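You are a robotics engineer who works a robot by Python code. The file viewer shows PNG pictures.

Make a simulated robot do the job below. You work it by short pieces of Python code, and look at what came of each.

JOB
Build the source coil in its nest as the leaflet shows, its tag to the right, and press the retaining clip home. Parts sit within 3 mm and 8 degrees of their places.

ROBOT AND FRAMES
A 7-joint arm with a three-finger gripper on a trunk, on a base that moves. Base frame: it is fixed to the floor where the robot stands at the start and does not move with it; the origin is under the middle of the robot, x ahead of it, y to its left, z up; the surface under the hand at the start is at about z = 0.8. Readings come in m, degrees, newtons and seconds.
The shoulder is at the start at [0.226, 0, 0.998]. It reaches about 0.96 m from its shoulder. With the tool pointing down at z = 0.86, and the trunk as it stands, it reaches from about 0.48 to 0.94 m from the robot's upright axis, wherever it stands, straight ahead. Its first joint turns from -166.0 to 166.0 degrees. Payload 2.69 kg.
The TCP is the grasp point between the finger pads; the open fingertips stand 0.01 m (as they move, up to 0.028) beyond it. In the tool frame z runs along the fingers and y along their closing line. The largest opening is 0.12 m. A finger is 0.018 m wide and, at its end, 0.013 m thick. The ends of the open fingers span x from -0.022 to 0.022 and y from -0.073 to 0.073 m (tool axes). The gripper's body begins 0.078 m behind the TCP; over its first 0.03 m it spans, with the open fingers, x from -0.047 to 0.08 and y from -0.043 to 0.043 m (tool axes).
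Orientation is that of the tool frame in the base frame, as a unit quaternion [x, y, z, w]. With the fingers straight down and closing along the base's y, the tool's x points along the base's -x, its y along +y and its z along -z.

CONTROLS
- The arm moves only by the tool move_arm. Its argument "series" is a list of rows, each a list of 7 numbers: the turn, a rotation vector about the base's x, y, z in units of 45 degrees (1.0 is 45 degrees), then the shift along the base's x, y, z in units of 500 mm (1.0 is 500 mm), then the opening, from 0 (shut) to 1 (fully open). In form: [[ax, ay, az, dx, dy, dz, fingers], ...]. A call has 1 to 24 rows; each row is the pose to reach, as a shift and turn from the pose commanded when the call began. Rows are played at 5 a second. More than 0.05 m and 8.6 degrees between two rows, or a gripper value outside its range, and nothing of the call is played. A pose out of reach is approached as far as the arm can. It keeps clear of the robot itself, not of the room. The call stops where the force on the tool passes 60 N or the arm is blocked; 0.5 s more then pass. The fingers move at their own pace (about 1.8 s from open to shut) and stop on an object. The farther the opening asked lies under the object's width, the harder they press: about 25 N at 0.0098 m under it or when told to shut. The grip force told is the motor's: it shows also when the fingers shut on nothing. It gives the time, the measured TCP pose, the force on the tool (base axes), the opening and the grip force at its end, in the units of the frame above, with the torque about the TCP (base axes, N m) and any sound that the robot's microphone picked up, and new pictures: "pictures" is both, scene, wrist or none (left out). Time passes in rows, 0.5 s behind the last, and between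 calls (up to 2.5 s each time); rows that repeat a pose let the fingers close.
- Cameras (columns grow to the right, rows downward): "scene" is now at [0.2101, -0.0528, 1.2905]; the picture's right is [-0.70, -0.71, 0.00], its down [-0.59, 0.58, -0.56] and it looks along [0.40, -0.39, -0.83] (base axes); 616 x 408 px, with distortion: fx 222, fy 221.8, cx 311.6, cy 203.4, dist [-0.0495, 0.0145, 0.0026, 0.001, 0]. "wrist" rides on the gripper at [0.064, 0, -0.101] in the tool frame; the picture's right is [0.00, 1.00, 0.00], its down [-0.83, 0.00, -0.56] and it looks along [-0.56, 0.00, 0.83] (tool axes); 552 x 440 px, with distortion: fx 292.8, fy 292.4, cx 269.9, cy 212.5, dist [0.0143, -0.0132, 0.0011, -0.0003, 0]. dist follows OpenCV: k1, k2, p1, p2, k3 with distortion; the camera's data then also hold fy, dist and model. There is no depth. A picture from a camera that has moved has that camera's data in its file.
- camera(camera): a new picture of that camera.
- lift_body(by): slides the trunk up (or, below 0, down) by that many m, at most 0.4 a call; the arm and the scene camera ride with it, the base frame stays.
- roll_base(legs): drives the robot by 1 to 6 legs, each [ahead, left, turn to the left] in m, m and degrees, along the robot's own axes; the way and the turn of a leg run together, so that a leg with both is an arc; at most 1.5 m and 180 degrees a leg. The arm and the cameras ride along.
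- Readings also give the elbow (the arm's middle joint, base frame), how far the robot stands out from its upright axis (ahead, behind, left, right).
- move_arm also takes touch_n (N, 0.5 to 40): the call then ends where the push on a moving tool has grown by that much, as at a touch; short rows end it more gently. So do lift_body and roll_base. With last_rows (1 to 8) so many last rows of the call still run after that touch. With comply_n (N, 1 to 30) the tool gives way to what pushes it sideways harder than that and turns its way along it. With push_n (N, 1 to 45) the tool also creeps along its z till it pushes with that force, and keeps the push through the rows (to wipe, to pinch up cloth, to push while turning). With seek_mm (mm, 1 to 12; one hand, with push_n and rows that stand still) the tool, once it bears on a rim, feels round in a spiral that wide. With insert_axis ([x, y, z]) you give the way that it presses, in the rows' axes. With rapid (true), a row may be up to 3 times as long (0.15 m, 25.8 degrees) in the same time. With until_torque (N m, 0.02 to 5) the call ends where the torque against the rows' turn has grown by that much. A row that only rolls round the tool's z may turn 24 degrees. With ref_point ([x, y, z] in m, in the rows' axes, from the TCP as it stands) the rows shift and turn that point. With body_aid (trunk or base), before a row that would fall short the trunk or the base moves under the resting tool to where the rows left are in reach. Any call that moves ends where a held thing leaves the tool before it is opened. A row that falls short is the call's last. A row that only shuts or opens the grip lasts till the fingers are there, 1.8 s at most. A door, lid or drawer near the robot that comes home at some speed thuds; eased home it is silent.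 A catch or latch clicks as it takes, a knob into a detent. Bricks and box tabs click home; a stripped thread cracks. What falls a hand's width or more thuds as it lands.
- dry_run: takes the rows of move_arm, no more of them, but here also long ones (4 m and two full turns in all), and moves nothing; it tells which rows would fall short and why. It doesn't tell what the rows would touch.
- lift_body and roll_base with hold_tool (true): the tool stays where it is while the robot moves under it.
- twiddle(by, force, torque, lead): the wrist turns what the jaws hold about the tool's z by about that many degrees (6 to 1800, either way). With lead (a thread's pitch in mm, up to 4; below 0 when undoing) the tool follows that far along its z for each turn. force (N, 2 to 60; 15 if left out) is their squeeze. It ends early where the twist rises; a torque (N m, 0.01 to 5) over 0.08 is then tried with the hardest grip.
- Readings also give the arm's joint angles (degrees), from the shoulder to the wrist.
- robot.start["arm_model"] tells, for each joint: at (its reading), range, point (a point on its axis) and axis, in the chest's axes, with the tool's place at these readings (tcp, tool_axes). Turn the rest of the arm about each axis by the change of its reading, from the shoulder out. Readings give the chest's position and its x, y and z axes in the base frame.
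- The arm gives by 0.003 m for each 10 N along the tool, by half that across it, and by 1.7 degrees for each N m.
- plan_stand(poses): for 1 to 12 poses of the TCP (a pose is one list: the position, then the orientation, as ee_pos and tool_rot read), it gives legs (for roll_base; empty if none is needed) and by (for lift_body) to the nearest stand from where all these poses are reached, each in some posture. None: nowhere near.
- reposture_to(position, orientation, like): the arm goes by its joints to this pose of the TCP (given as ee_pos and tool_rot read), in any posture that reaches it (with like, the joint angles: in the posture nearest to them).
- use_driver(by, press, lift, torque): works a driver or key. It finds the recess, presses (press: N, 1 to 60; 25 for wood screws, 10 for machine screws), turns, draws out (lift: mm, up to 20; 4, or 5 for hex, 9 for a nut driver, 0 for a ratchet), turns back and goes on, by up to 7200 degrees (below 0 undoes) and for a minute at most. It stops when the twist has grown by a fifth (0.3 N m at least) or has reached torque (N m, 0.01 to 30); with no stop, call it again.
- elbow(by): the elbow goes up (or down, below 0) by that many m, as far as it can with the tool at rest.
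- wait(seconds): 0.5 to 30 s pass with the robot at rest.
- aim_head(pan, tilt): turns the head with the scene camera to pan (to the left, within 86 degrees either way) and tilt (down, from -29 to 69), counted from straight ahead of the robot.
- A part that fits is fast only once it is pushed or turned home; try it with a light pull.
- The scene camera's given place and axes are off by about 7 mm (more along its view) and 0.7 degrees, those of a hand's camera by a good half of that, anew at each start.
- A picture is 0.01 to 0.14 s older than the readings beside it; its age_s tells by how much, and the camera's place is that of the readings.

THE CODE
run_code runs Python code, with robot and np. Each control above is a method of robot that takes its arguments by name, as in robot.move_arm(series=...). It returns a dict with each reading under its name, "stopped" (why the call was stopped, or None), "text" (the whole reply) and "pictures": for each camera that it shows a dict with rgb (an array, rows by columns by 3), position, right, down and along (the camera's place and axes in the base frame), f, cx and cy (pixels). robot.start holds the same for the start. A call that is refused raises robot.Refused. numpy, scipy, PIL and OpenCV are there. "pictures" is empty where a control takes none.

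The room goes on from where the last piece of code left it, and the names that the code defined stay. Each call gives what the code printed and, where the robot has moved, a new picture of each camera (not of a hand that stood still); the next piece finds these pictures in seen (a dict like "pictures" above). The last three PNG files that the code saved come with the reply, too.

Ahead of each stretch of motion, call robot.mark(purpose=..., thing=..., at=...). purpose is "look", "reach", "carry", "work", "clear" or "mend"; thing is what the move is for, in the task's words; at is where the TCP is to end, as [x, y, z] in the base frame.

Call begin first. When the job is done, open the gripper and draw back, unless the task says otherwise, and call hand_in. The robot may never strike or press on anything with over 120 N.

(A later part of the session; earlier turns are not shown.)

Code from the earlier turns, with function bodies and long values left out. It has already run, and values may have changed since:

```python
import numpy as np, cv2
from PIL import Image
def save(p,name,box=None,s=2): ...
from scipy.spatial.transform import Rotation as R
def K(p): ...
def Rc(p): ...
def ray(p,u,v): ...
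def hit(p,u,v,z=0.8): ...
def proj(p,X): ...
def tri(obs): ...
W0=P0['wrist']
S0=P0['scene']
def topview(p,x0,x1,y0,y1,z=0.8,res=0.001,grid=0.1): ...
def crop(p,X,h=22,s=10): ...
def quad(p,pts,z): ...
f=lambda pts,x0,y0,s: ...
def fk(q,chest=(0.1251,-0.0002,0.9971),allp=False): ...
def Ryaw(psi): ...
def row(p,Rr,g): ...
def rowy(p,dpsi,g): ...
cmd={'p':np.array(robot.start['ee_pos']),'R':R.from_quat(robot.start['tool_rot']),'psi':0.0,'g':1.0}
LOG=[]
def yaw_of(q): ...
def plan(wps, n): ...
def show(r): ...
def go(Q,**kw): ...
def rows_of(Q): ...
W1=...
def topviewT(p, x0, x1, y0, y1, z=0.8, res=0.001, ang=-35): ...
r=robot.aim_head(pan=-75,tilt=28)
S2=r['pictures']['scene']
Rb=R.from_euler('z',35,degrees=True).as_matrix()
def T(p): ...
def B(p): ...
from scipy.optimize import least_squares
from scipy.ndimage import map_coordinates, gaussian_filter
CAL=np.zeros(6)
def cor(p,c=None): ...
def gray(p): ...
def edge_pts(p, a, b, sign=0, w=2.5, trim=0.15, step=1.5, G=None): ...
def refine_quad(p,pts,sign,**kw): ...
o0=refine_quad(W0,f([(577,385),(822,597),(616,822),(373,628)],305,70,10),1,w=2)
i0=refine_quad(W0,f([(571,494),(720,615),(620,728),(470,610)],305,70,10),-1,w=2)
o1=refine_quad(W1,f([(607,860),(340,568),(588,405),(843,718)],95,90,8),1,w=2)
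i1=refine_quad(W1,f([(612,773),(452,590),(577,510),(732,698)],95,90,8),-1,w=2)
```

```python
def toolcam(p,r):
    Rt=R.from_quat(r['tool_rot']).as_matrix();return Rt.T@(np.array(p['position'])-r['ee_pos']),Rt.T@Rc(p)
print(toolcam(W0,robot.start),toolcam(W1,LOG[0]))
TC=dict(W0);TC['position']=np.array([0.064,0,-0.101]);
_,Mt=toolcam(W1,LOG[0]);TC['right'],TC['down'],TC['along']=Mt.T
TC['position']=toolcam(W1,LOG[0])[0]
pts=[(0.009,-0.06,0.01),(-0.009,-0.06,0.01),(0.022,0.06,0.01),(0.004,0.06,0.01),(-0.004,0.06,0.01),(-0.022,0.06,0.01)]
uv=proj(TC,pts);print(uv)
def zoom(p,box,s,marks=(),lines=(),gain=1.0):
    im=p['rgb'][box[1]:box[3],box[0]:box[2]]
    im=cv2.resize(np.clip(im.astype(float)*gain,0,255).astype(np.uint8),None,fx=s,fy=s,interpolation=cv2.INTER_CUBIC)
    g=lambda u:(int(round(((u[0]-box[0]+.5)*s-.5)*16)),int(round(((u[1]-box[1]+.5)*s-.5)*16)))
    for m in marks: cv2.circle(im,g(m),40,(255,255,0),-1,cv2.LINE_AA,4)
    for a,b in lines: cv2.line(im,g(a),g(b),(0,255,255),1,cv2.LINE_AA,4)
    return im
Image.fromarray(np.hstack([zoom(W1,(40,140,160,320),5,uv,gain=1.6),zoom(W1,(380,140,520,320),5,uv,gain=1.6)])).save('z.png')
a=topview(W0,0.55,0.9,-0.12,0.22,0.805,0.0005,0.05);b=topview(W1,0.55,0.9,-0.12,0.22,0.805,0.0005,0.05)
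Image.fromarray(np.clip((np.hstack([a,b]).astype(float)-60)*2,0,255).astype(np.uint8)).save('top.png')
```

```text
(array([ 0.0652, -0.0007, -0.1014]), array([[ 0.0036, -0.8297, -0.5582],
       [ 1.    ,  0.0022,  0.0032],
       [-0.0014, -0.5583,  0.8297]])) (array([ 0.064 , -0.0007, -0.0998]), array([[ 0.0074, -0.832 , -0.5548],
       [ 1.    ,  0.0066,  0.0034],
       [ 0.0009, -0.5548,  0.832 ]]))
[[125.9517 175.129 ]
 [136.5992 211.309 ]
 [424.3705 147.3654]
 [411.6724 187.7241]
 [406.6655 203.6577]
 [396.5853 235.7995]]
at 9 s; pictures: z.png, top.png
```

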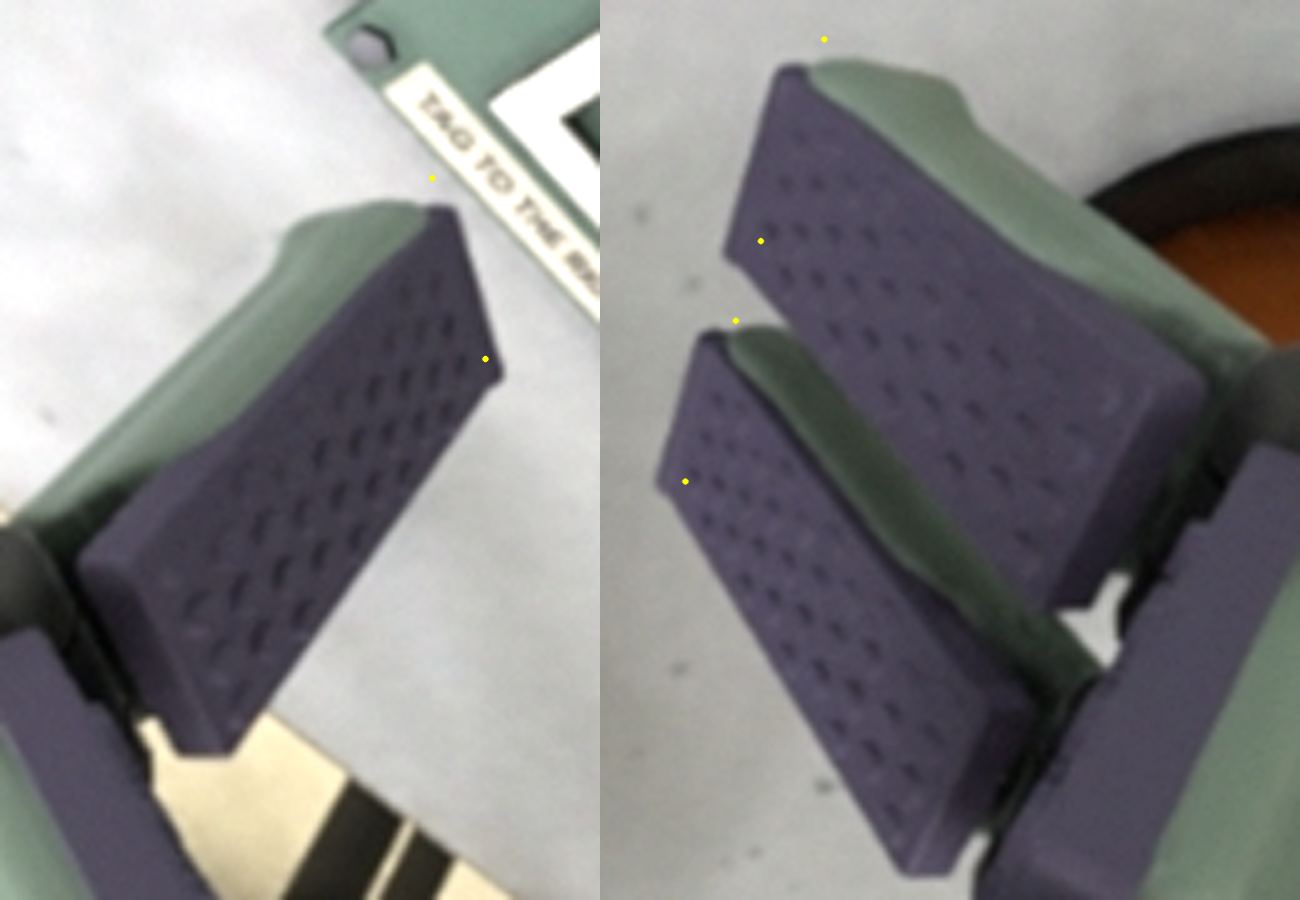

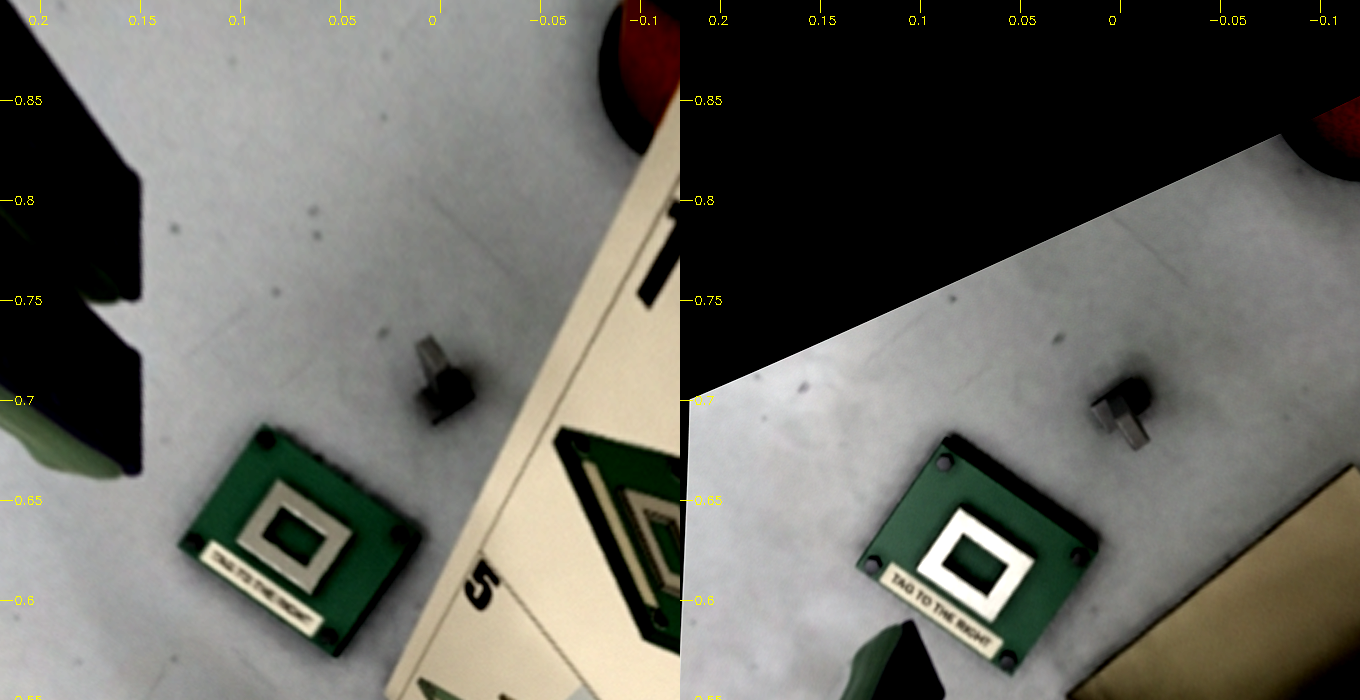

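```python
r=robot.camera(camera='wrist');print(r.keys());print(r['text'])
W1b=r['pictures']['wrist'];print({k:v for k,v in W1b.items() if k!='rgb'});print({k:v for k,v in W1.items() if k!='rgb'})
print({k:v for k,v in seen['wrist'].items() if k!='rgb'})
print(W1b['position'].tolist())
o1=refine_quad(W1b,o1+[-1.5,1.5],1,w=3);o1=refine_quad(W1b,o1,1,w=2)
i1=refine_quad(W1b,i1+[-1.5,1.5],-1,w=3);i1=refine_quad(W1b,i1,-1,w=2)
print(o1,i1)
for k in range(4): print(tri([(W0,*o0[k]),(W1b,*o1[k])]))
```

```text
dict_keys(['stopped', 'text', 'taken', 'pictures'])
taken
{'position': array([0.7707, 0.0341, 1.0617]), 'right': array([ 0.4085, -0.9128,  0.002 ]), 'down': array([-0.7602, -0.3389,  0.5543]), 'along': array([-0.5053, -0.228 , -0.8323]), 'f': 292.8, 'cx': 269.9, 'cy': 212.5, 'fy': 292.4, 'dist': array([ 0.0143, -0.0132,  0.0011, -0.0003,  0.    ]), 'model': 'radial', 'age_s': 0.023}
{'position': array([0.7717, 0.0333, 1.0614]), 'right': array([ 0.4136, -0.9104, -0.008 ]), 'down': array([-0.7533, -0.3472,  0.5585]), 'along': array([-0.5113, -0.225 , -0.8294]), 'f': 292.8, 'cx': 269.9, 'cy': 212.5, 'fy': 292.4, 'dist': array([ 0.0143, -0.0132,  0.0011, -0.0003,  0.    ]), 'model': 'radial', 'age_s': 0.02}
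{'position': array([0.7707, 0.0341, 1.0617]), 'right': array([ 0.4085, -0.9128,  0.002 ]), 'down': array([-0.7602, -0.3389,  0.5543]), 'along': array([-0.5053, -0.228 , -0.8323]), 'f': 292.8, 'cx': 269.9, 'cy': 212.5, 'fy': 292.4, 'dist': array([ 0.0143, -0.0132,  0.0011, -0.0003,  0.    ]), 'model': 'radial', 'age_s': 0.023}
[0.7707, 0.0341, 1.0617]
[[168.9514 198.332 ]
 [135.9896 162.2494]
 [166.3638 142.4437]
 [198.3009 181.4242]] [[169.9009 187.2378]
 [150.131  165.2112]
 [165.2019 155.0622]
 [184.8734 178.6051]]
(array([0.5994, 0.062 , 0.8192]), [array([ 0.9, -0.1]), array([1.2, 0.1])])
(array([0.6247, 0.0976, 0.8197]), [array([ 0.6, -0. ]), array([0.9, 0.1])])
(array([0.6543, 0.0768, 0.8205]), [array([ 0.9, -0.1]), array([1.4, 0.2])])
(array([0.629 , 0.0412, 0.8199]), [array([ 1.1, -0.2]), array([1.6, 0.1])])
at 9 s; pictures: none, as the robot has not moved
```

```python
def speck(p,u,v,h=4):
    G=gaussian_filter(p['rgb'].astype(float).mean(2),0.8);u0,v0=int(round(u)),int(round(v))
    for it in range(2):
        sub=G[v0-h:v0+h+1,u0-h:u0+h+1];j,i=np.unravel_index(np.argmin(sub),sub.shape);u0+=i-h;v0+=j-h
    sub=G[v0-3:v0+4,u0-3:u0+4];w=np.clip(np.median(G[v0-6:v0+7,u0-6:u0+7])-sub,0,None);w=np.clip(w-0.3*w.max(),0,None)
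    yy,xx=np.mgrid[-3:4,-3:4];return np.array([u0+(w*xx).sum()/w.sum(),v0+(w*yy).sum()/w.sum()])
def tv2w(j,i,x1=0.9,y1=0.22,res=0.0005,z=0.805): return [x1-i*res,y1-j*res,z]
OBS=[]  # (picture, point name, uv, sigma)
for nm,a,b in (('s1',(383,333),(1058-680,339)),('s2',(276,292),(953-680,299))):
    for p,c in ((W0,a),(W1b,b)):
        uv=proj(p,tv2w(*c))[0];s=speck(p,*uv);print(nm,uv,s);OBS.append((p,nm,s,0.4))
for k in range(4):
    OBS+= [(W0,'o%d'%k,o0[k],0.3),(W1b,'o%d'%k,o1[k],0.3)]
# nominal camera in the tool frame
TC['position']=np.array([0.064,0,-0.101]);a_=np.radians(33.7)
Rt=Ryaw(204).as_matrix();print(Rt.T@Rc(W1b),Rt.T@(W1b['position']-cmd['p']))
Rt=R.from_quat(robot.start['tool_rot']).as_matrix();print(Rt.T@Rc(W0))
TC['right']=np.array([0,1.,0]);TC['down']=np.array([-np.cos(a_),0,-np.sin(a_)]);TC['along']=np.array([-np.sin(a_),0,np.cos(a_)])
PADS=[((0.009,-0.06,0.01),(131,181)),((-0.009,-0.06,0.01),(140.5,215.5)),((0.022,0.06,0.01),(415.3,152.5)),((0.004,0.06,0.01),(404.3,190.5)),((-0.004,0.06,0.01),(399.8,206)),((-0.022,0.06,0.01),(390.7,236.5))]
def BA(usepads=True,verbose=True):
    names=sorted(set(o[1] for o in OBS));X0=[]
    for n in names: X0+=list(tri([(o[0],*o[2]) for o in OBS if o[1]==n])[0])
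    def res(x):
        c=x[:6];X=dict(zip(names,x[6:].reshape(-1,3)));out=[c[:3]/np.radians(0.4),c[3:]/[0.003,0.003,0.005]]
        cache={}
        for p,n,uv,s in OBS:
            if id(p) not in cache: cache[id(p)]=cor(p,c)
            out.append((proj(cache[id(p)],X[n])[0]-uv)/s)
        if usepads:
            q=cor(TC,c)
            for P,uv in PADS: out.append((proj(q,P)[0]-uv)/2.5)
        for pre in ('s','o'):
            zs=np.array([X[n][2] for n in names if n[0]==pre]);out.append((zs-zs.mean())/0.0003)
        return np.concatenate(out)
    s=least_squares(res,np.r_[np.zeros(6),X0],x_scale=0.001)
    C=np.linalg.inv(s.jac.T@s.jac);sd=np.sqrt(np.diag(C))
    X=dict(zip(names,s.x[6:].reshape(-1,3)))
    if verbose:
        print('rot deg',np.degrees(s.x[:3]),'+-',np.degrees(sd[:3]),' pos mm',s.x[3:6]*1e3,'+-',sd[3:6]*1e3,'cost',s.cost,len(s.fun))
        for i,n in enumerate(names): print(n,X[n],sd[6+3*i:9+3*i]*1e3)
    return s.x[:6],X
BA(False);CAL,XX=BA(True)
print([proj(cor(TC),P)[0]-uv for P,uv in PADS])
```

```text
s1 [322.667  196.3013] [322.4098 196.3036]
s1 [252.2424  74.4444] [252.3741  74.3466]
s2 [355.5098 207.662 ] [355.5189 207.6961]
s2 [195.4797  14.5503] [195.3968  14.0748]
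[[ 0.0019 -0.8323 -0.5543]
 [ 1.      0.0004  0.0027]
 [-0.002  -0.5543  0.8323]] [ 0.0642  0.     -0.1017]
[[ 0.0036 -0.8297 -0.5582]
 [ 1.      0.0022  0.0032]
 [-0.0014 -0.5583  0.8297]]
rot deg [ 0.2251 -0.0323 -0.1184] +- [0.318  0.2915 0.3829]  pos mm [ 1.5654 -2.0253 -3.7498] +- [1.8435 2.5976 4.1544] cost 1.3423630258949721 36
o0 [0.5966 0.0649 0.8108] [1.4287 1.7982 5.9859]
o1 [0.6226 0.1019 0.8108] [1.2891 2.3757 5.9986]
o2 [0.6532 0.0806 0.8108] [0.9778 2.0133 6.0203]
o3 [0.6272 0.0435 0.8109] [1.0256 1.4077 5.9999]
s1 [0.7338 0.0316 0.7962] [1.2819 1.2702 7.0725]
s2 [0.7547 0.0866 0.7962] [1.8501 2.3922 7.0947]
rot deg [ 0.3059  0.164  -0.0033] +- [0.2944 0.1439 0.2853]  pos mm [ 0.1357 -1.3478 -4.4419] +- [0.7796 0.8265 0.9963] cost 1.9191263266562186 48
o0 [0.5965 0.0653 0.8111] [1.0086 0.8862 2.6876]
o1 [0.6225 0.1024 0.811 ] [1.0193 1.1363 2.689 ]
o2 [0.6531 0.0811 0.8111] [0.8132 0.9347 2.7147]
o3 [0.6271 0.0439 0.8112] [0.7994 0.6597 2.6998]
s1 [0.7338 0.032  0.7966] [0.5627 0.6443 3.8931]
s2 [0.7547 0.0871 0.7966] [0.9055 1.3276 3.922 ]
[array([-0.7503, -0.2448]), array([-0.2037, -0.3252]), array([-0.3428,  0.0846]), array([-0.4662,  0.4288]), array([-0.3767,  0.158 ]), array([-0.2009,  0.5385])]
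at 9 s; pictures: none, as the robot has not moved
```

```python
Image.fromarray(np.hstack([zoom(W1b,(245,108,295,158),16,gain=1.8),zoom(W0,(280,158,330,208),16,gain=1.8)])).save('z.png')
```

```text
at 9 s; pictures: z.png
```

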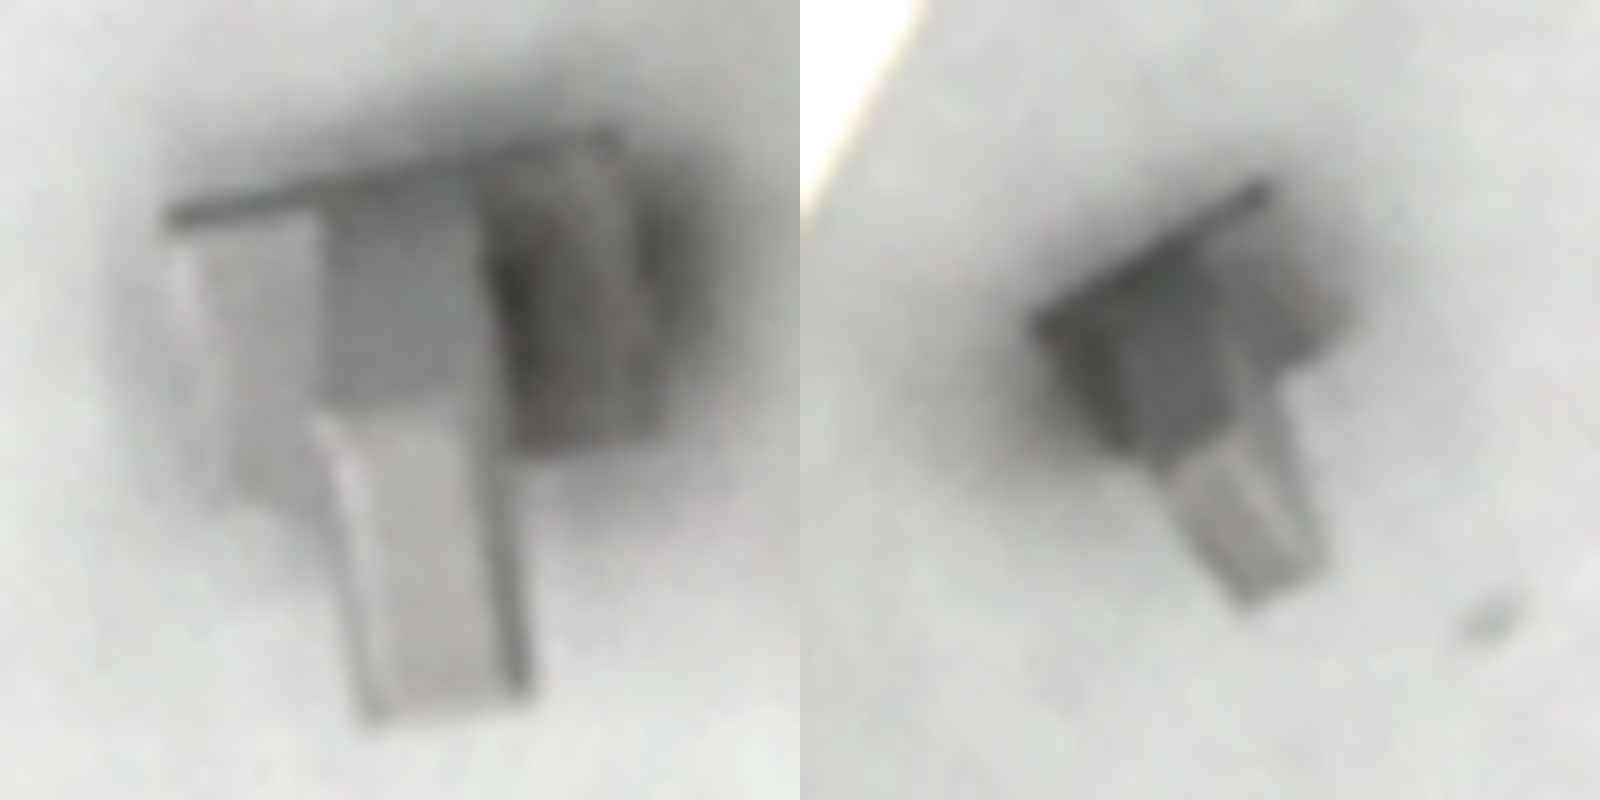

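View /workdir/runs/start0/z.png

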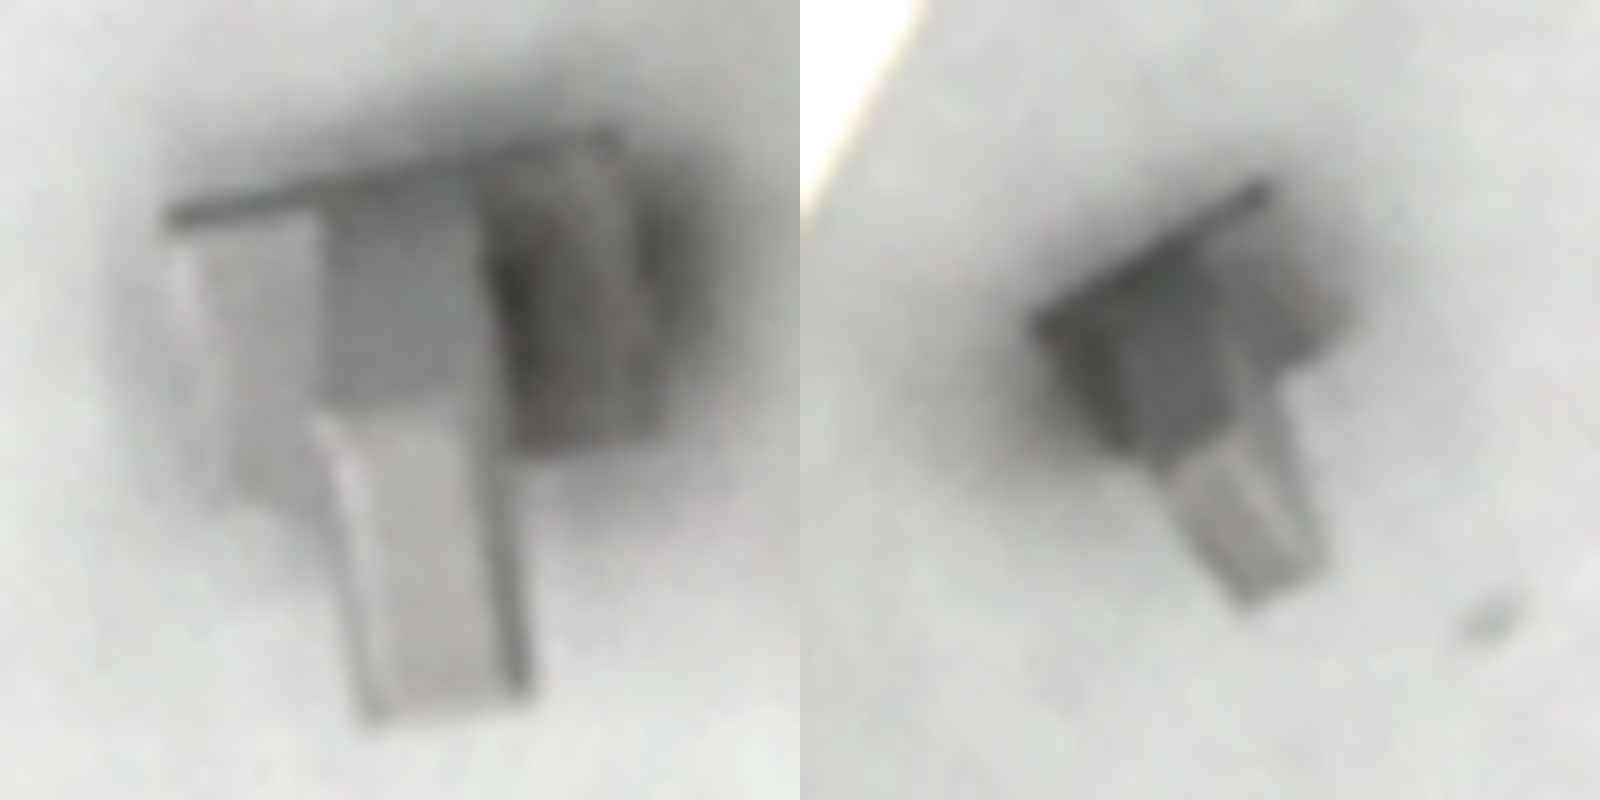

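```python
a=f([(315,415),(492,392),(535,705),(360,732)],245,108,16)
b=f([(1162-800,470),(1262-800,410),(1335-800,565),(1240-800,615)],280,158,16)
print(tri([(cor(W1b),*np.mean(a,0)),(cor(W0),*np.mean(b,0))]))
quad(cor(W1b),a,0.835)
quad(cor(W1b),f([(165,232),(622,152),(665,440),(228,510)],245,108,16),0.801)
print(hit(cor(W1b),*f([(163,207)],245,108,16)[0],0.797),hit(cor(W1b),*f([(620,128)],245,108,16)[0],0.797))
print(hit(cor(W0),*f([(225,320)],280,158,16)[0],0.797),hit(cor(W0),*f([(468,175)],280,158,16)[0],0.797))
```

```text
(array([0.6996, 0.0006, 0.8376]), [array([-1. , -0.1]), array([-0.5,  0.2])])
 centre [ 0.6988 -0.0006  0.835 ]
  side 8.9 mm  ang -58.4
  side 16.6 mm  ang -147.5
  side 9.2 mm  ang 123.4
  side 16.8 mm  ang 31.5
 centre [ 0.6997 -0.0001  0.801 ]
  side 25.8 mm  ang -56.0
  side 16.5 mm  ang -145.8
  side 25.5 mm  ang 123.5
  side 16.3 mm  ang 35.5
[0.6994 0.0157 0.797 ] [ 0.7139 -0.006   0.797 ]
[ 0.701  -0.0151  0.797 ] [0.686  0.0065 0.797 ]
at 9 s; pictures: none, as the robot has not moved
```

```python
def snap():
    return robot.camera(camera='wrist')['pictures']['wrist']
robot.mark(purpose="reach", thing="core", at=[0.700,0.0,0.84])
r=go(plan([(0.700,0.0002,0.882,213.8,0.3)],7))
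W2=snap();print({k:v for k,v in W2.items() if k in('position','right','down','along')})
save(W2,'w.png',(150,60,400,300),5)
```

```text
t 10.4 pos [0.6988, -0.0005, 0.8825] yaw -146.39 zaxis [ 0.0008  0.0044 -1.    ] F [0.0, -0.1, 0.3] M [0.02, 0.01, -0.02] w 0.036 gf 0.0 stopped None
  q [-55.2, 108.1, 85.7, 106.3, 71.6, 89.1, -85.2] elbow [0.4499, 0.258, 1.1086] chest [0.1251, 0.0008, 0.9987] base [0.0011, -0.0018, 0.1]
   ["joints allow a turn about the tool's z of: [260.0, -90.0]"]
{'position': array([0.7548, 0.0351, 0.9833]), 'right': array([ 0.5568, -0.8306, -0.0043]), 'down': array([-0.6908, -0.4659,  0.553 ]), 'along': array([-0.4613, -0.305 , -0.8332])}
at 10 s; pictures: scene, wrist, w.png
```

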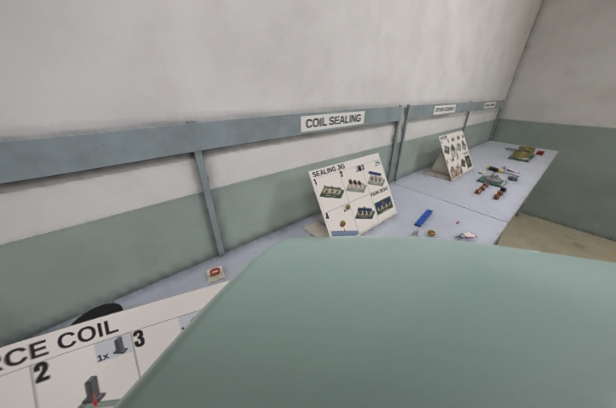

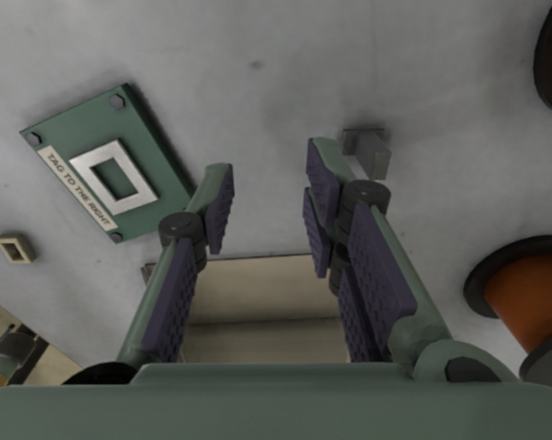

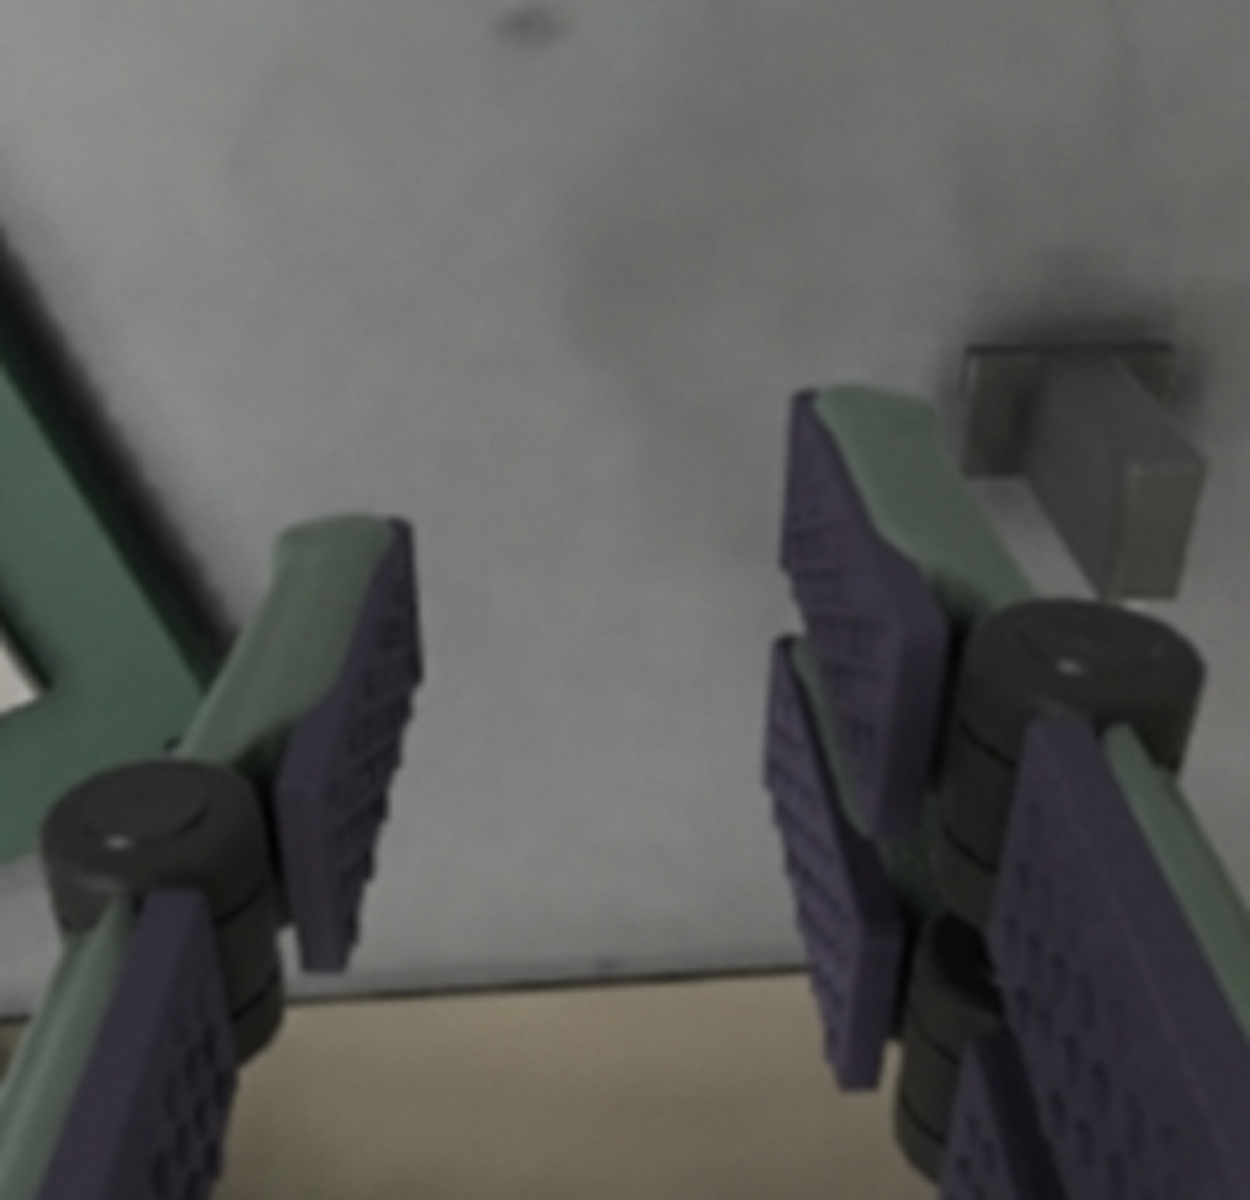

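```python
W2b=snap();print(W2b['position'],np.abs(W2b['rgb'].astype(int)-W2['rgb']).mean())
c2=cor(W2b)
g=proj(c2,[XX['o%d'%k] for k in range(4)]);o2=refine_quad(W2b,g,1,w=3);print(o2-g)
for n in ('s1',): uv=proj(c2,XX[n])[0];s=speck(W2b,*uv);print(uv,s)
print('top');quad(c2,f([(1125,465),(1207,458),(1178,598),(1108,600)],150,60,5),0.837)
print(hit(c2,*f([(968,346)],150,60,5)[0],0.797),hit(c2,*f([(1172,344)],150,60,5)[0],0.797),hit(c2,*f([(966,476)],150,60,5)[0],0.801))
# pad tips
tc=cor(TC)
for (u,v),x in zip(f([(409,520),(424,680),(796,392),(781,567),(777,638),(765,780)],150,60,5),(0.009,-0.009,0.022,0.004,-0.004,-0.022)):
    d=ray(tc,u,v);o=tc['position'];print(o+d*(x-o[0])/d[0])
Image.fromarray(zoom(W2b,(330,115,405,190),12,gain=1.8)).save('z.png')
```

```text
[0.7548 0.0351 0.9833] 2.5292394049187528
[[ 0.3691 -1.0501]
 [ 0.3037 -1.4746]
 [-0.1115 -1.3913]
 [ 0.2586 -0.8466]]
[254.521   67.0172] [254.6362  64.4991]
top
 centre [ 0.736  -0.0508  0.837 ]
  side 8.6 mm  ang -50.8
  side 16.7 mm  ang -144.3
  side 7.9 mm  ang 125.8
  side 16.2 mm  ang 38.3
[ 0.7354 -0.0351  0.797 ] [ 0.7503 -0.0569  0.797 ] [ 0.7225 -0.0452  0.801 ]
[ 0.009  -0.0182  0.0282]
[-0.009  -0.0179  0.0282]
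[0.022  0.0185 0.0277]
[0.004  0.0184 0.0282]
[-0.004   0.0185  0.0282]
[-0.022   0.0185  0.0289]
at 10 s; pictures: z.png
```

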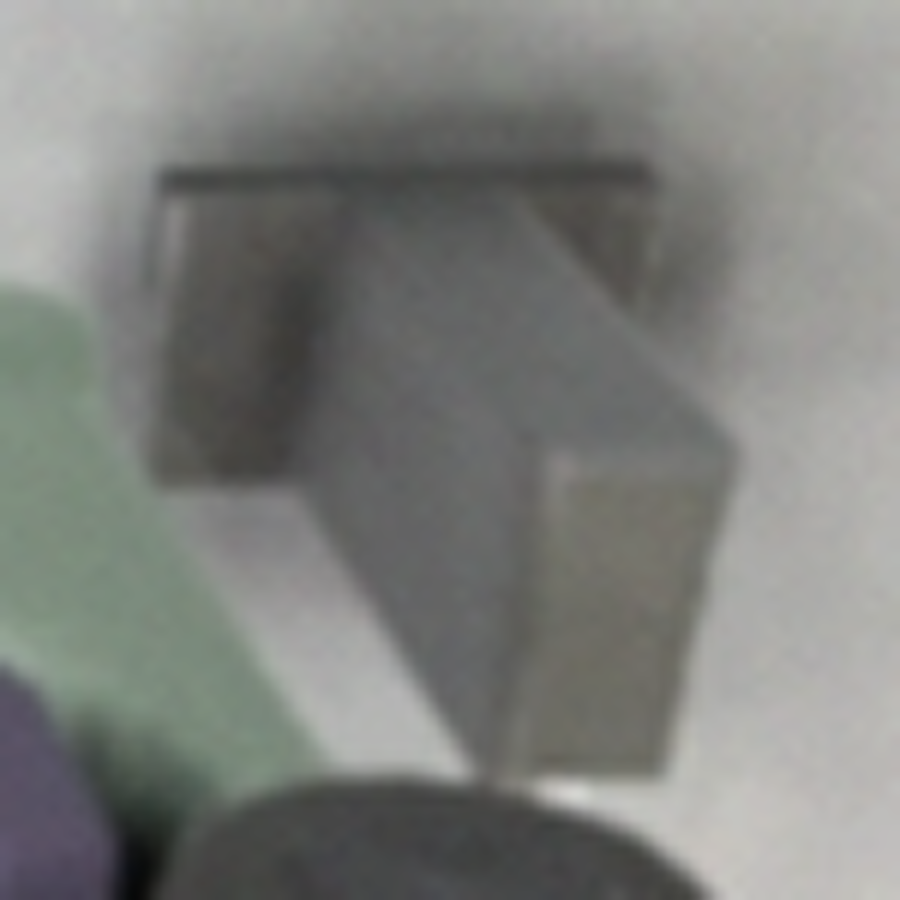

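```python
robot.mark(purpose="reach", thing="core", at=[0.7343,-0.0504,0.84])
r=go(plan([(0.729,-0.0425,0.880,214.3,0.3),(0.7343,-0.0504,0.866,214.4,0.28),(0.7343,-0.0504,0.840,214.4,0.22)],10))
W3=snap();print({k:v for k,v in W3.items() if k in('position','right','down','along')})
Image.fromarray(zoom(W3,(200,110,340,260),7,gain=1.6)).save('z.png')
```

```text
t 13.3 pos [0.7348, -0.0521, 0.8406] yaw -145.34 zaxis [-0.0031  0.0032 -1.    ] F [-0.8, -0.6, -0.2] M [-0.01, -0.03, -0.01] w 0.0267 gf 0.1 stopped None
  q [-44.8, 105.0, 91.2, 99.8, 75.3, 86.6, -89.0] elbow [0.4977, 0.2183, 1.0929] chest [0.1253, -0.0, 0.9972] base [0.0011, -0.0018, 0.1]
   ["joints allow a turn about the tool's z of: [260.0, -90.0]"]
{'position': array([ 0.7867, -0.0144,  0.9416]), 'right': array([ 0.5715, -0.8206, -0.0031]), 'down': array([-0.6804, -0.476 ,  0.5573]), 'along': array([-0.4587, -0.3164, -0.8304])}
at 13 s; pictures: scene, wrist, z.png
```

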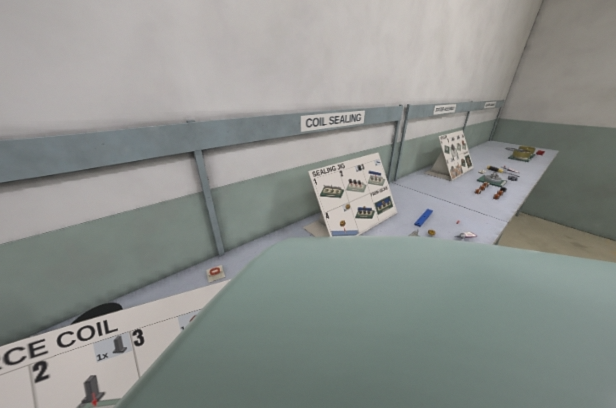

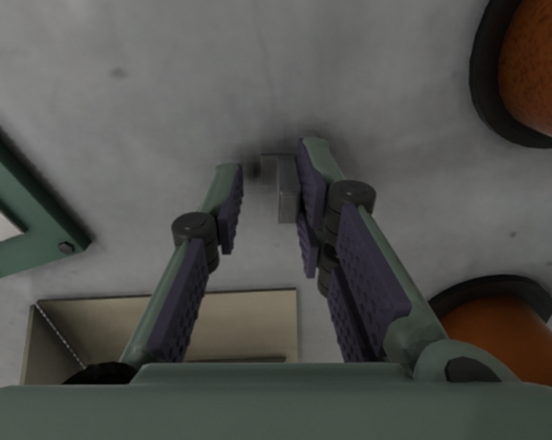

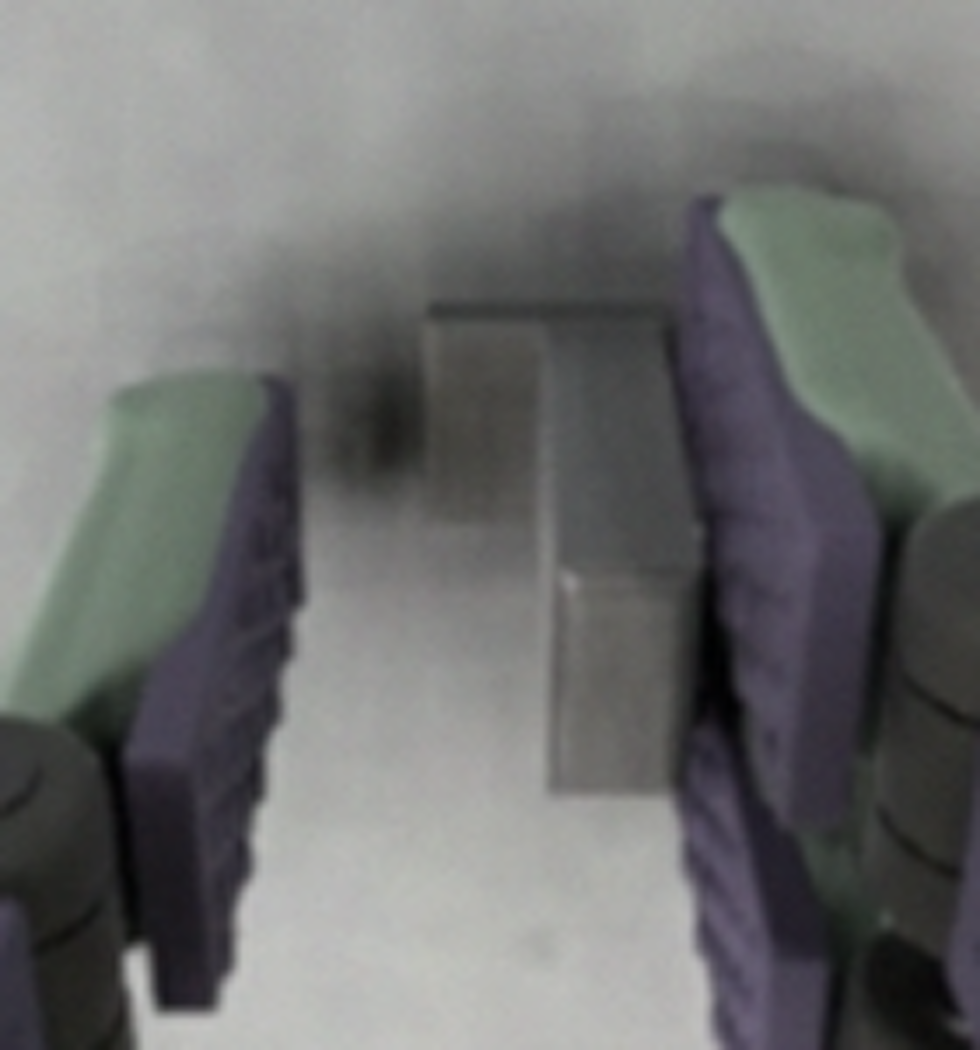

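```python
c3=cor(W3)
uv=proj(c3,XX['s1'])[0];print(uv,speck(W3,*uv))
def hitT(u,v,zt): return hit(cor(TC),u,v,zt)
pts=f([(548,570),(702,568),(688,795),(549,795)],200,110,7)
print('top (tool)',[hitT(u,v,0.84-0.837) for u,v in pts])
print('foot',[hitT(u,v,0.84-0.797) for u,v in f([(428,303),(665,303)],200,110,7)],[hitT(u,v,0.84-0.801) for u,v in f([(428,320),(432,523),(545,320),(665,320)],200,110,7)])
quad(c3,pts,0.837)
W3b=snap();print(np.abs(gaussian_filter(gray(W3b)-gray(W3),1))[140:230,250:305].max())
```

```text
[120.6408  71.4036] [116.561   72.2304]
top (tool) [array([0.0078, 0.0038, 0.003 ]), array([0.008, 0.013, 0.003]), array([-0.0086,  0.013 ,  0.003 ]), array([-0.0086,  0.0041,  0.003 ])]
foot [array([ 0.0086, -0.0043,  0.043 ]), array([0.0086, 0.0137, 0.043 ])] [array([ 0.0089, -0.0042,  0.039 ]), array([-0.008 , -0.0041,  0.039 ]), array([0.0089, 0.0045, 0.039 ]), array([0.0089, 0.0133, 0.039 ])]
 centre [ 0.7379 -0.0584  0.837 ]
  side 9.2 mm  ang -54.2
  side 16.8 mm  ang -144.9
  side 9.0 mm  ang 125.0
  side 16.6 mm  ang 36.0
2.3512720889575967
at 13 s; pictures: none, as the robot has not moved
```

```python
p=cmd['p']+0.0086*np.array([0.565,-0.825,0])
robot.mark(purpose="reach", thing="core", at=p.tolist())
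r=go([list((cmd['p']+p)/2)+[214.5,0.21],list(p)+[214.6,0.18],list(p)+[214.6,0.12],list(p)+[214.6,0.0],list(p)+[214.6,0.0]])
W4=snap();print({k:v for k,v in W4.items() if k in('position','right','down','along')})
Image.fromarray(zoom(W4,(200,110,340,260),7,gain=1.6)).save('z.png')
```

```text
t 15.3 pos [0.7388, -0.0591, 0.8393] yaw -145.34 zaxis [-0.0037  0.0051 -1.    ] F [-0.3, 0.3, 0.3] M [0.03, -0.01, 0.01] w 0.0089 gf 24.7 stopped None
  q [-43.4, 105.0, 91.4, 98.6, 75.3, 86.7, -89.1] elbow [0.5035, 0.2143, 1.0886] chest [0.1253, -0.0, 0.9972] base [0.0011, -0.0018, 0.1]
   ['mean force: [0.32, 0.25, -0.09]', "joints allow a turn about the tool's z of: [260.0, -90.0]"]
{'position': array([ 0.792 , -0.0229,  0.9407]), 'right': array([ 0.5718, -0.8204, -0.0063]), 'down': array([-0.6796, -0.4778,  0.5567]), 'along': array([-0.4597, -0.314 , -0.8307])}
at 15 s; pictures: scene, wrist, z.png
```

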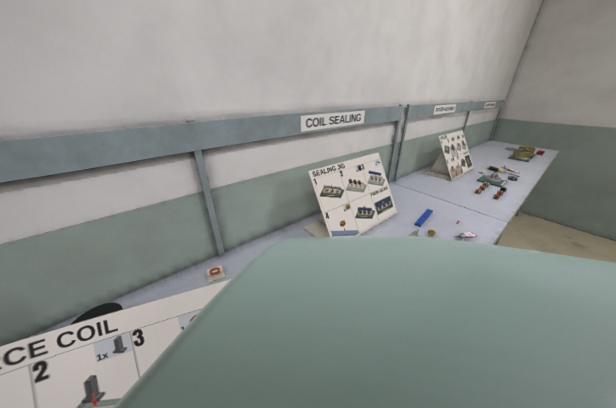

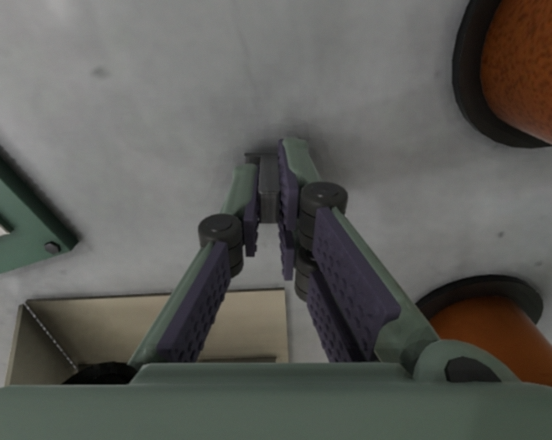

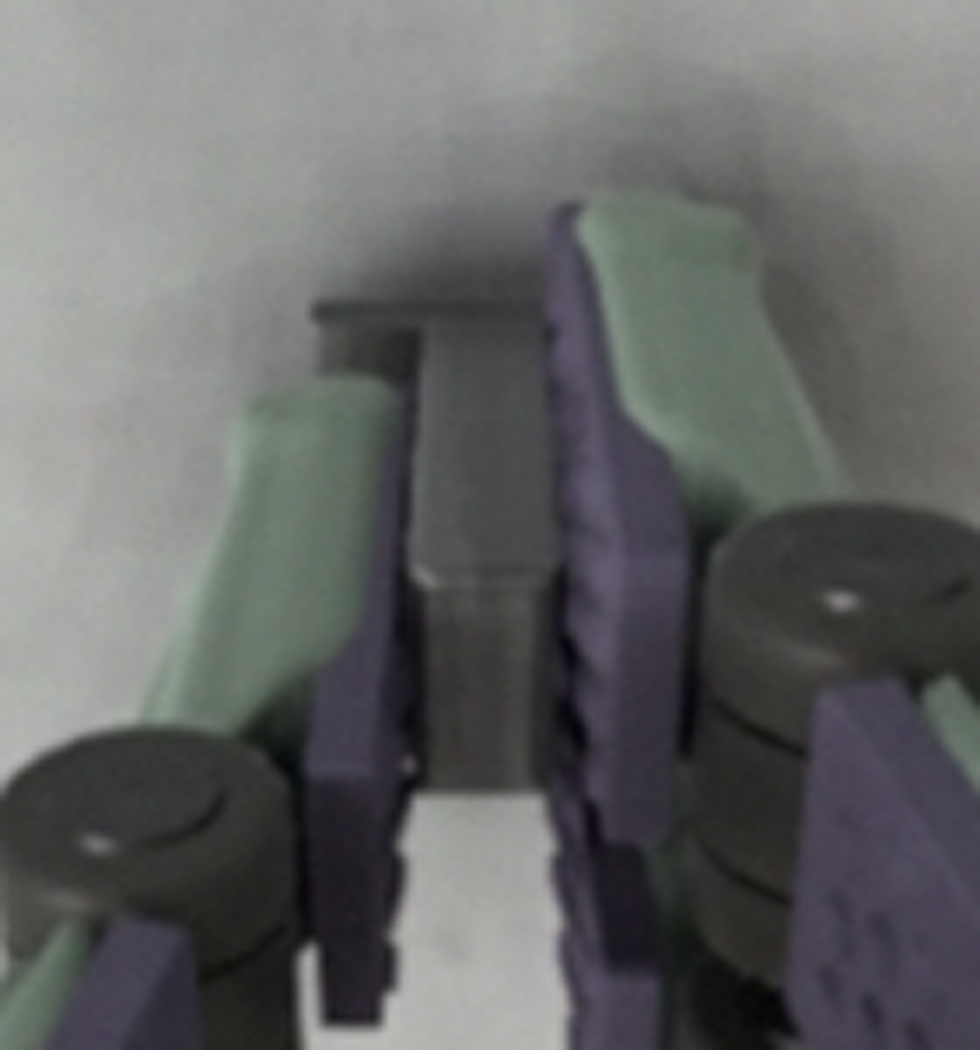

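```python
NEST=np.mean([XX['o%d'%k] for k in range(4)],0);print(NEST)
robot.mark(purpose="carry", thing="core", at=[0.625,0.073,0.85])
Q=plan([(0.739,-0.052,0.868,210,0),(0.706,0.027,0.885,178,0),(0.6249,0.0732,0.868,144.9,0)],15)
print(np.abs(np.diff(Q[:,3])).max())
r=go(Q)
W5=snap();print({k:v for k,v in W5.items() if k in('position','right','down','along')})
Image.fromarray(zoom(W5,(190,90,350,260),6,gain=1.3)).save('z.png')
```

```text
[0.6248 0.0732 0.8111]
6.878562119499321
t 18.8 pos [0.6248, 0.0712, 0.8681] yaw 144.98 zaxis [-0.0006 -0.0019 -1.    ] F [0.5, -0.4, 0.5] M [-0.02, 0.0, -0.03] w 0.0089 gf 25.0 stopped None
  q [-71.9, 100.0, 78.6, 120.4, 75.6, 94.4, -15.0] elbow [0.368, 0.3258, 1.0675] chest [0.1253, -0.0, 0.9972] base [0.0011, -0.0018, 0.1]
   ["joints allow a turn about the tool's z of: [190.0, -150.0]"]
{'position': array([0.6776, 0.0362, 0.9702]), 'right': array([-0.5706, -0.8213,  0.0014]), 'down': array([-0.6825,  0.4751,  0.5554]), 'along': array([-0.4567,  0.3159, -0.8316])}
at 19 s; pictures: scene, wrist, z.png
```

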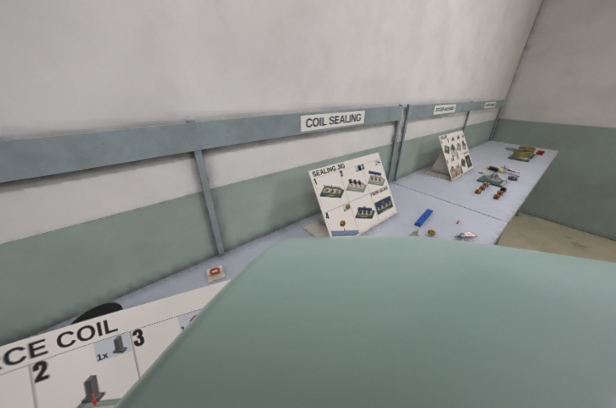

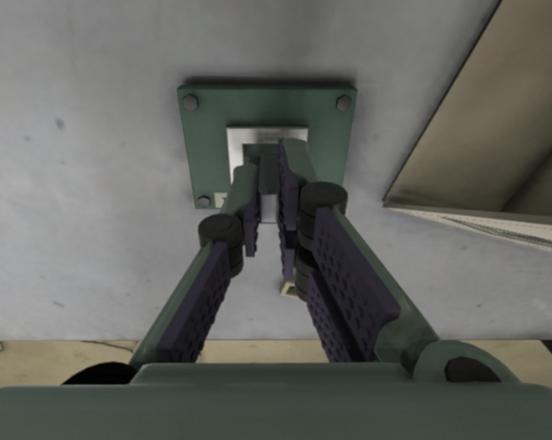

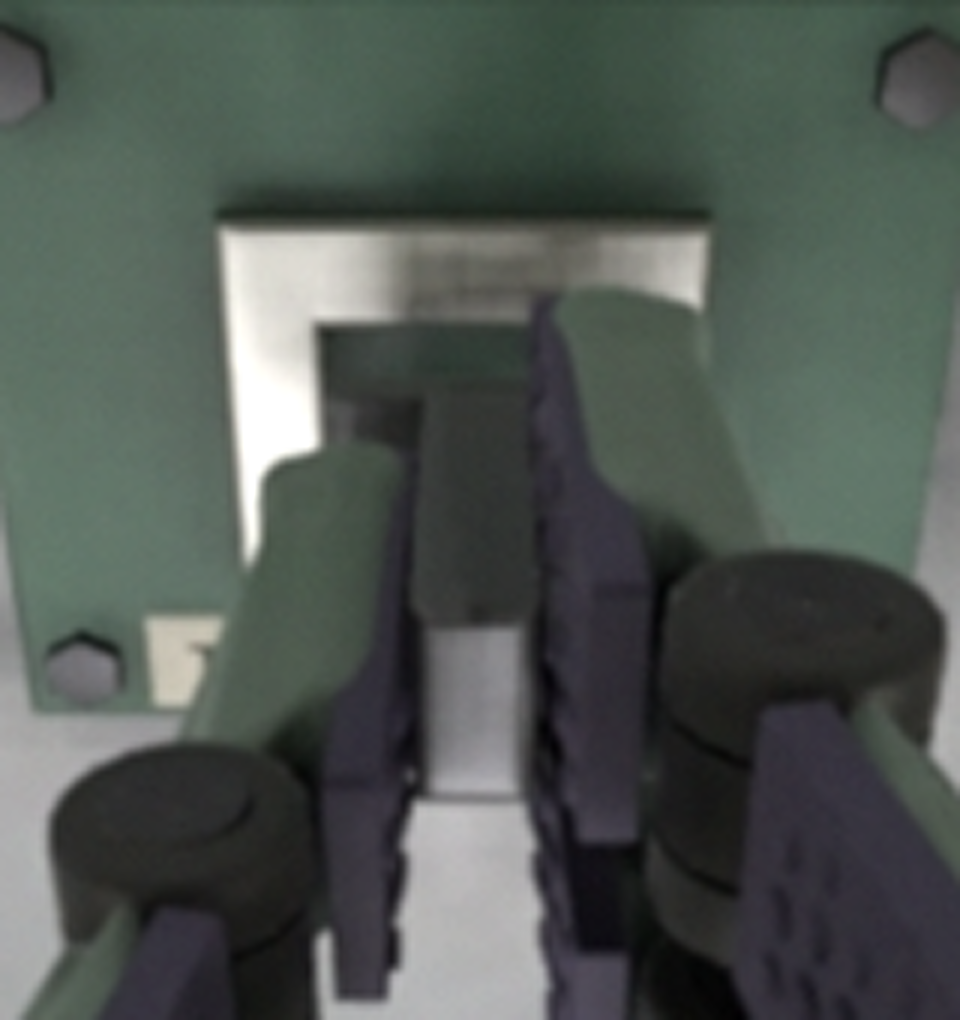

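```python
def line_of(p,a,b,sign,**kw):
    E=edge_pts(p,a,b,sign,**kw)
    vx,vy,x0,y0=cv2.fitLine(E.astype(np.float32),cv2.DIST_HUBER,0.3,0.01,0.01).ravel()
    return np.cross([x0,y0,1],[x0+vx,y0+vy,1])
def isect(a,b): c=np.cross(a,b);return c[:2]/c[2]
g=lambda *pts: f(pts,190,90,6)
Lb=line_of(W5,*g((218,225),(712,226)),1,w=1.5,trim=0.05)
Ll=line_of(W5,*g((218,225),(243,550)),-1,w=2,trim=0.08)
Lr=line_of(W5,*g((712,226),(708,300)),1,w=2,trim=0.1,step=0.7)
Lib=line_of(W5,*g((316,324),(530,324)),-1,w=2,trim=0.06)
Lil=line_of(W5,*g((316,324),(320,440)),1,w=2,trim=0.1,step=0.7)
A_,B_,C_=isect(Lb,Ll),isect(Lb,Lr),isect(Lib,Lil);print(A_,B_,C_)
for zt in (0.055,0.057,0.059):
    a,b,c=[hitT(*q,zt) for q in (A_,B_,C_)]
    print(zt,a,b,c,'width',np.linalg.norm(a-b),'ang',np.degrees(np.arctan2((b-a)[0],(b-a)[1])))
print('foot',[hitT(u,v,0.043) for u,v in f([(313,301),(545,301)],200,110,7)],[hitT(u,v,0.0395) for u,v in f([(316,320),(423,320)],200,110,7)])
print('top',[hitT(u,v,0.003) for u,v in g((427,625),(527,625),(527,795),(427,795))])
print(np.linalg.norm(XX['o3']-XX['o2']),np.linalg.norm(XX['o1']-XX['o2']))
quad(cor(W1b),i1,0.811);quad(cor(W1b),o1,0.811);quad(cor(W2b),o2,0.811)
print([hit(cor(W5),*q,0.811) for q in (A_,B_)])
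```

```text
[226.2465 128.2171] [307.6507 128.1699] [242.013  143.2661]
0.055 [ 0.018  -0.0232  0.055 ] [0.0181 0.0212 0.055 ] [ 0.0095 -0.0151  0.055 ] width 0.04444423176968244 ang 0.09737150346581239
0.057 [ 0.0174 -0.0235  0.057 ] [0.0174 0.0215 0.057 ] [ 0.0088 -0.0153  0.057 ] width 0.045003462900544196 ang 0.09737150346582132
0.059 [ 0.0167 -0.0238  0.059 ] [0.0168 0.0217 0.059 ] [ 0.008  -0.0154  0.059 ] width 0.045562694031405955 ang 0.09737150346581258
foot [array([ 0.0088, -0.013 ,  0.043 ]), array([0.0088, 0.0046, 0.043 ])] [array([ 0.0087, -0.0125,  0.0395]), array([ 0.0087, -0.0046,  0.0395])]
top [array([ 0.0065, -0.0034,  0.003 ]), array([0.0065, 0.0036, 0.003 ]), array([-0.0081,  0.0039,  0.003 ]), array([-0.0081, -0.0036,  0.003 ])]
0.045385981690693036 0.03727157225020472
 centre [0.6249 0.0733 0.811 ]
  side 27.2 mm  ang 55.1
  side 18.9 mm  ang -33.7
  side 27.9 mm  ang -125.4
  side 18.6 mm  ang 144.4
 centre [0.6248 0.0732 0.811 ]
  side 45.3 mm  ang 54.8
  side 37.0 mm  ang -34.9
  side 45.4 mm  ang -125.1
  side 37.0 mm  ang 144.9
 centre [0.6257 0.0734 0.811 ]
  side 45.4 mm  ang 54.8
  side 36.8 mm  ang -34.9
  side 45.7 mm  ang -125.0
  side 37.0 mm  ang 144.7
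[array([0.6523, 0.0824, 0.811 ]), array([0.6265, 0.0451, 0.811 ])]
at 19 s; pictures: none, as the robot has not moved
```

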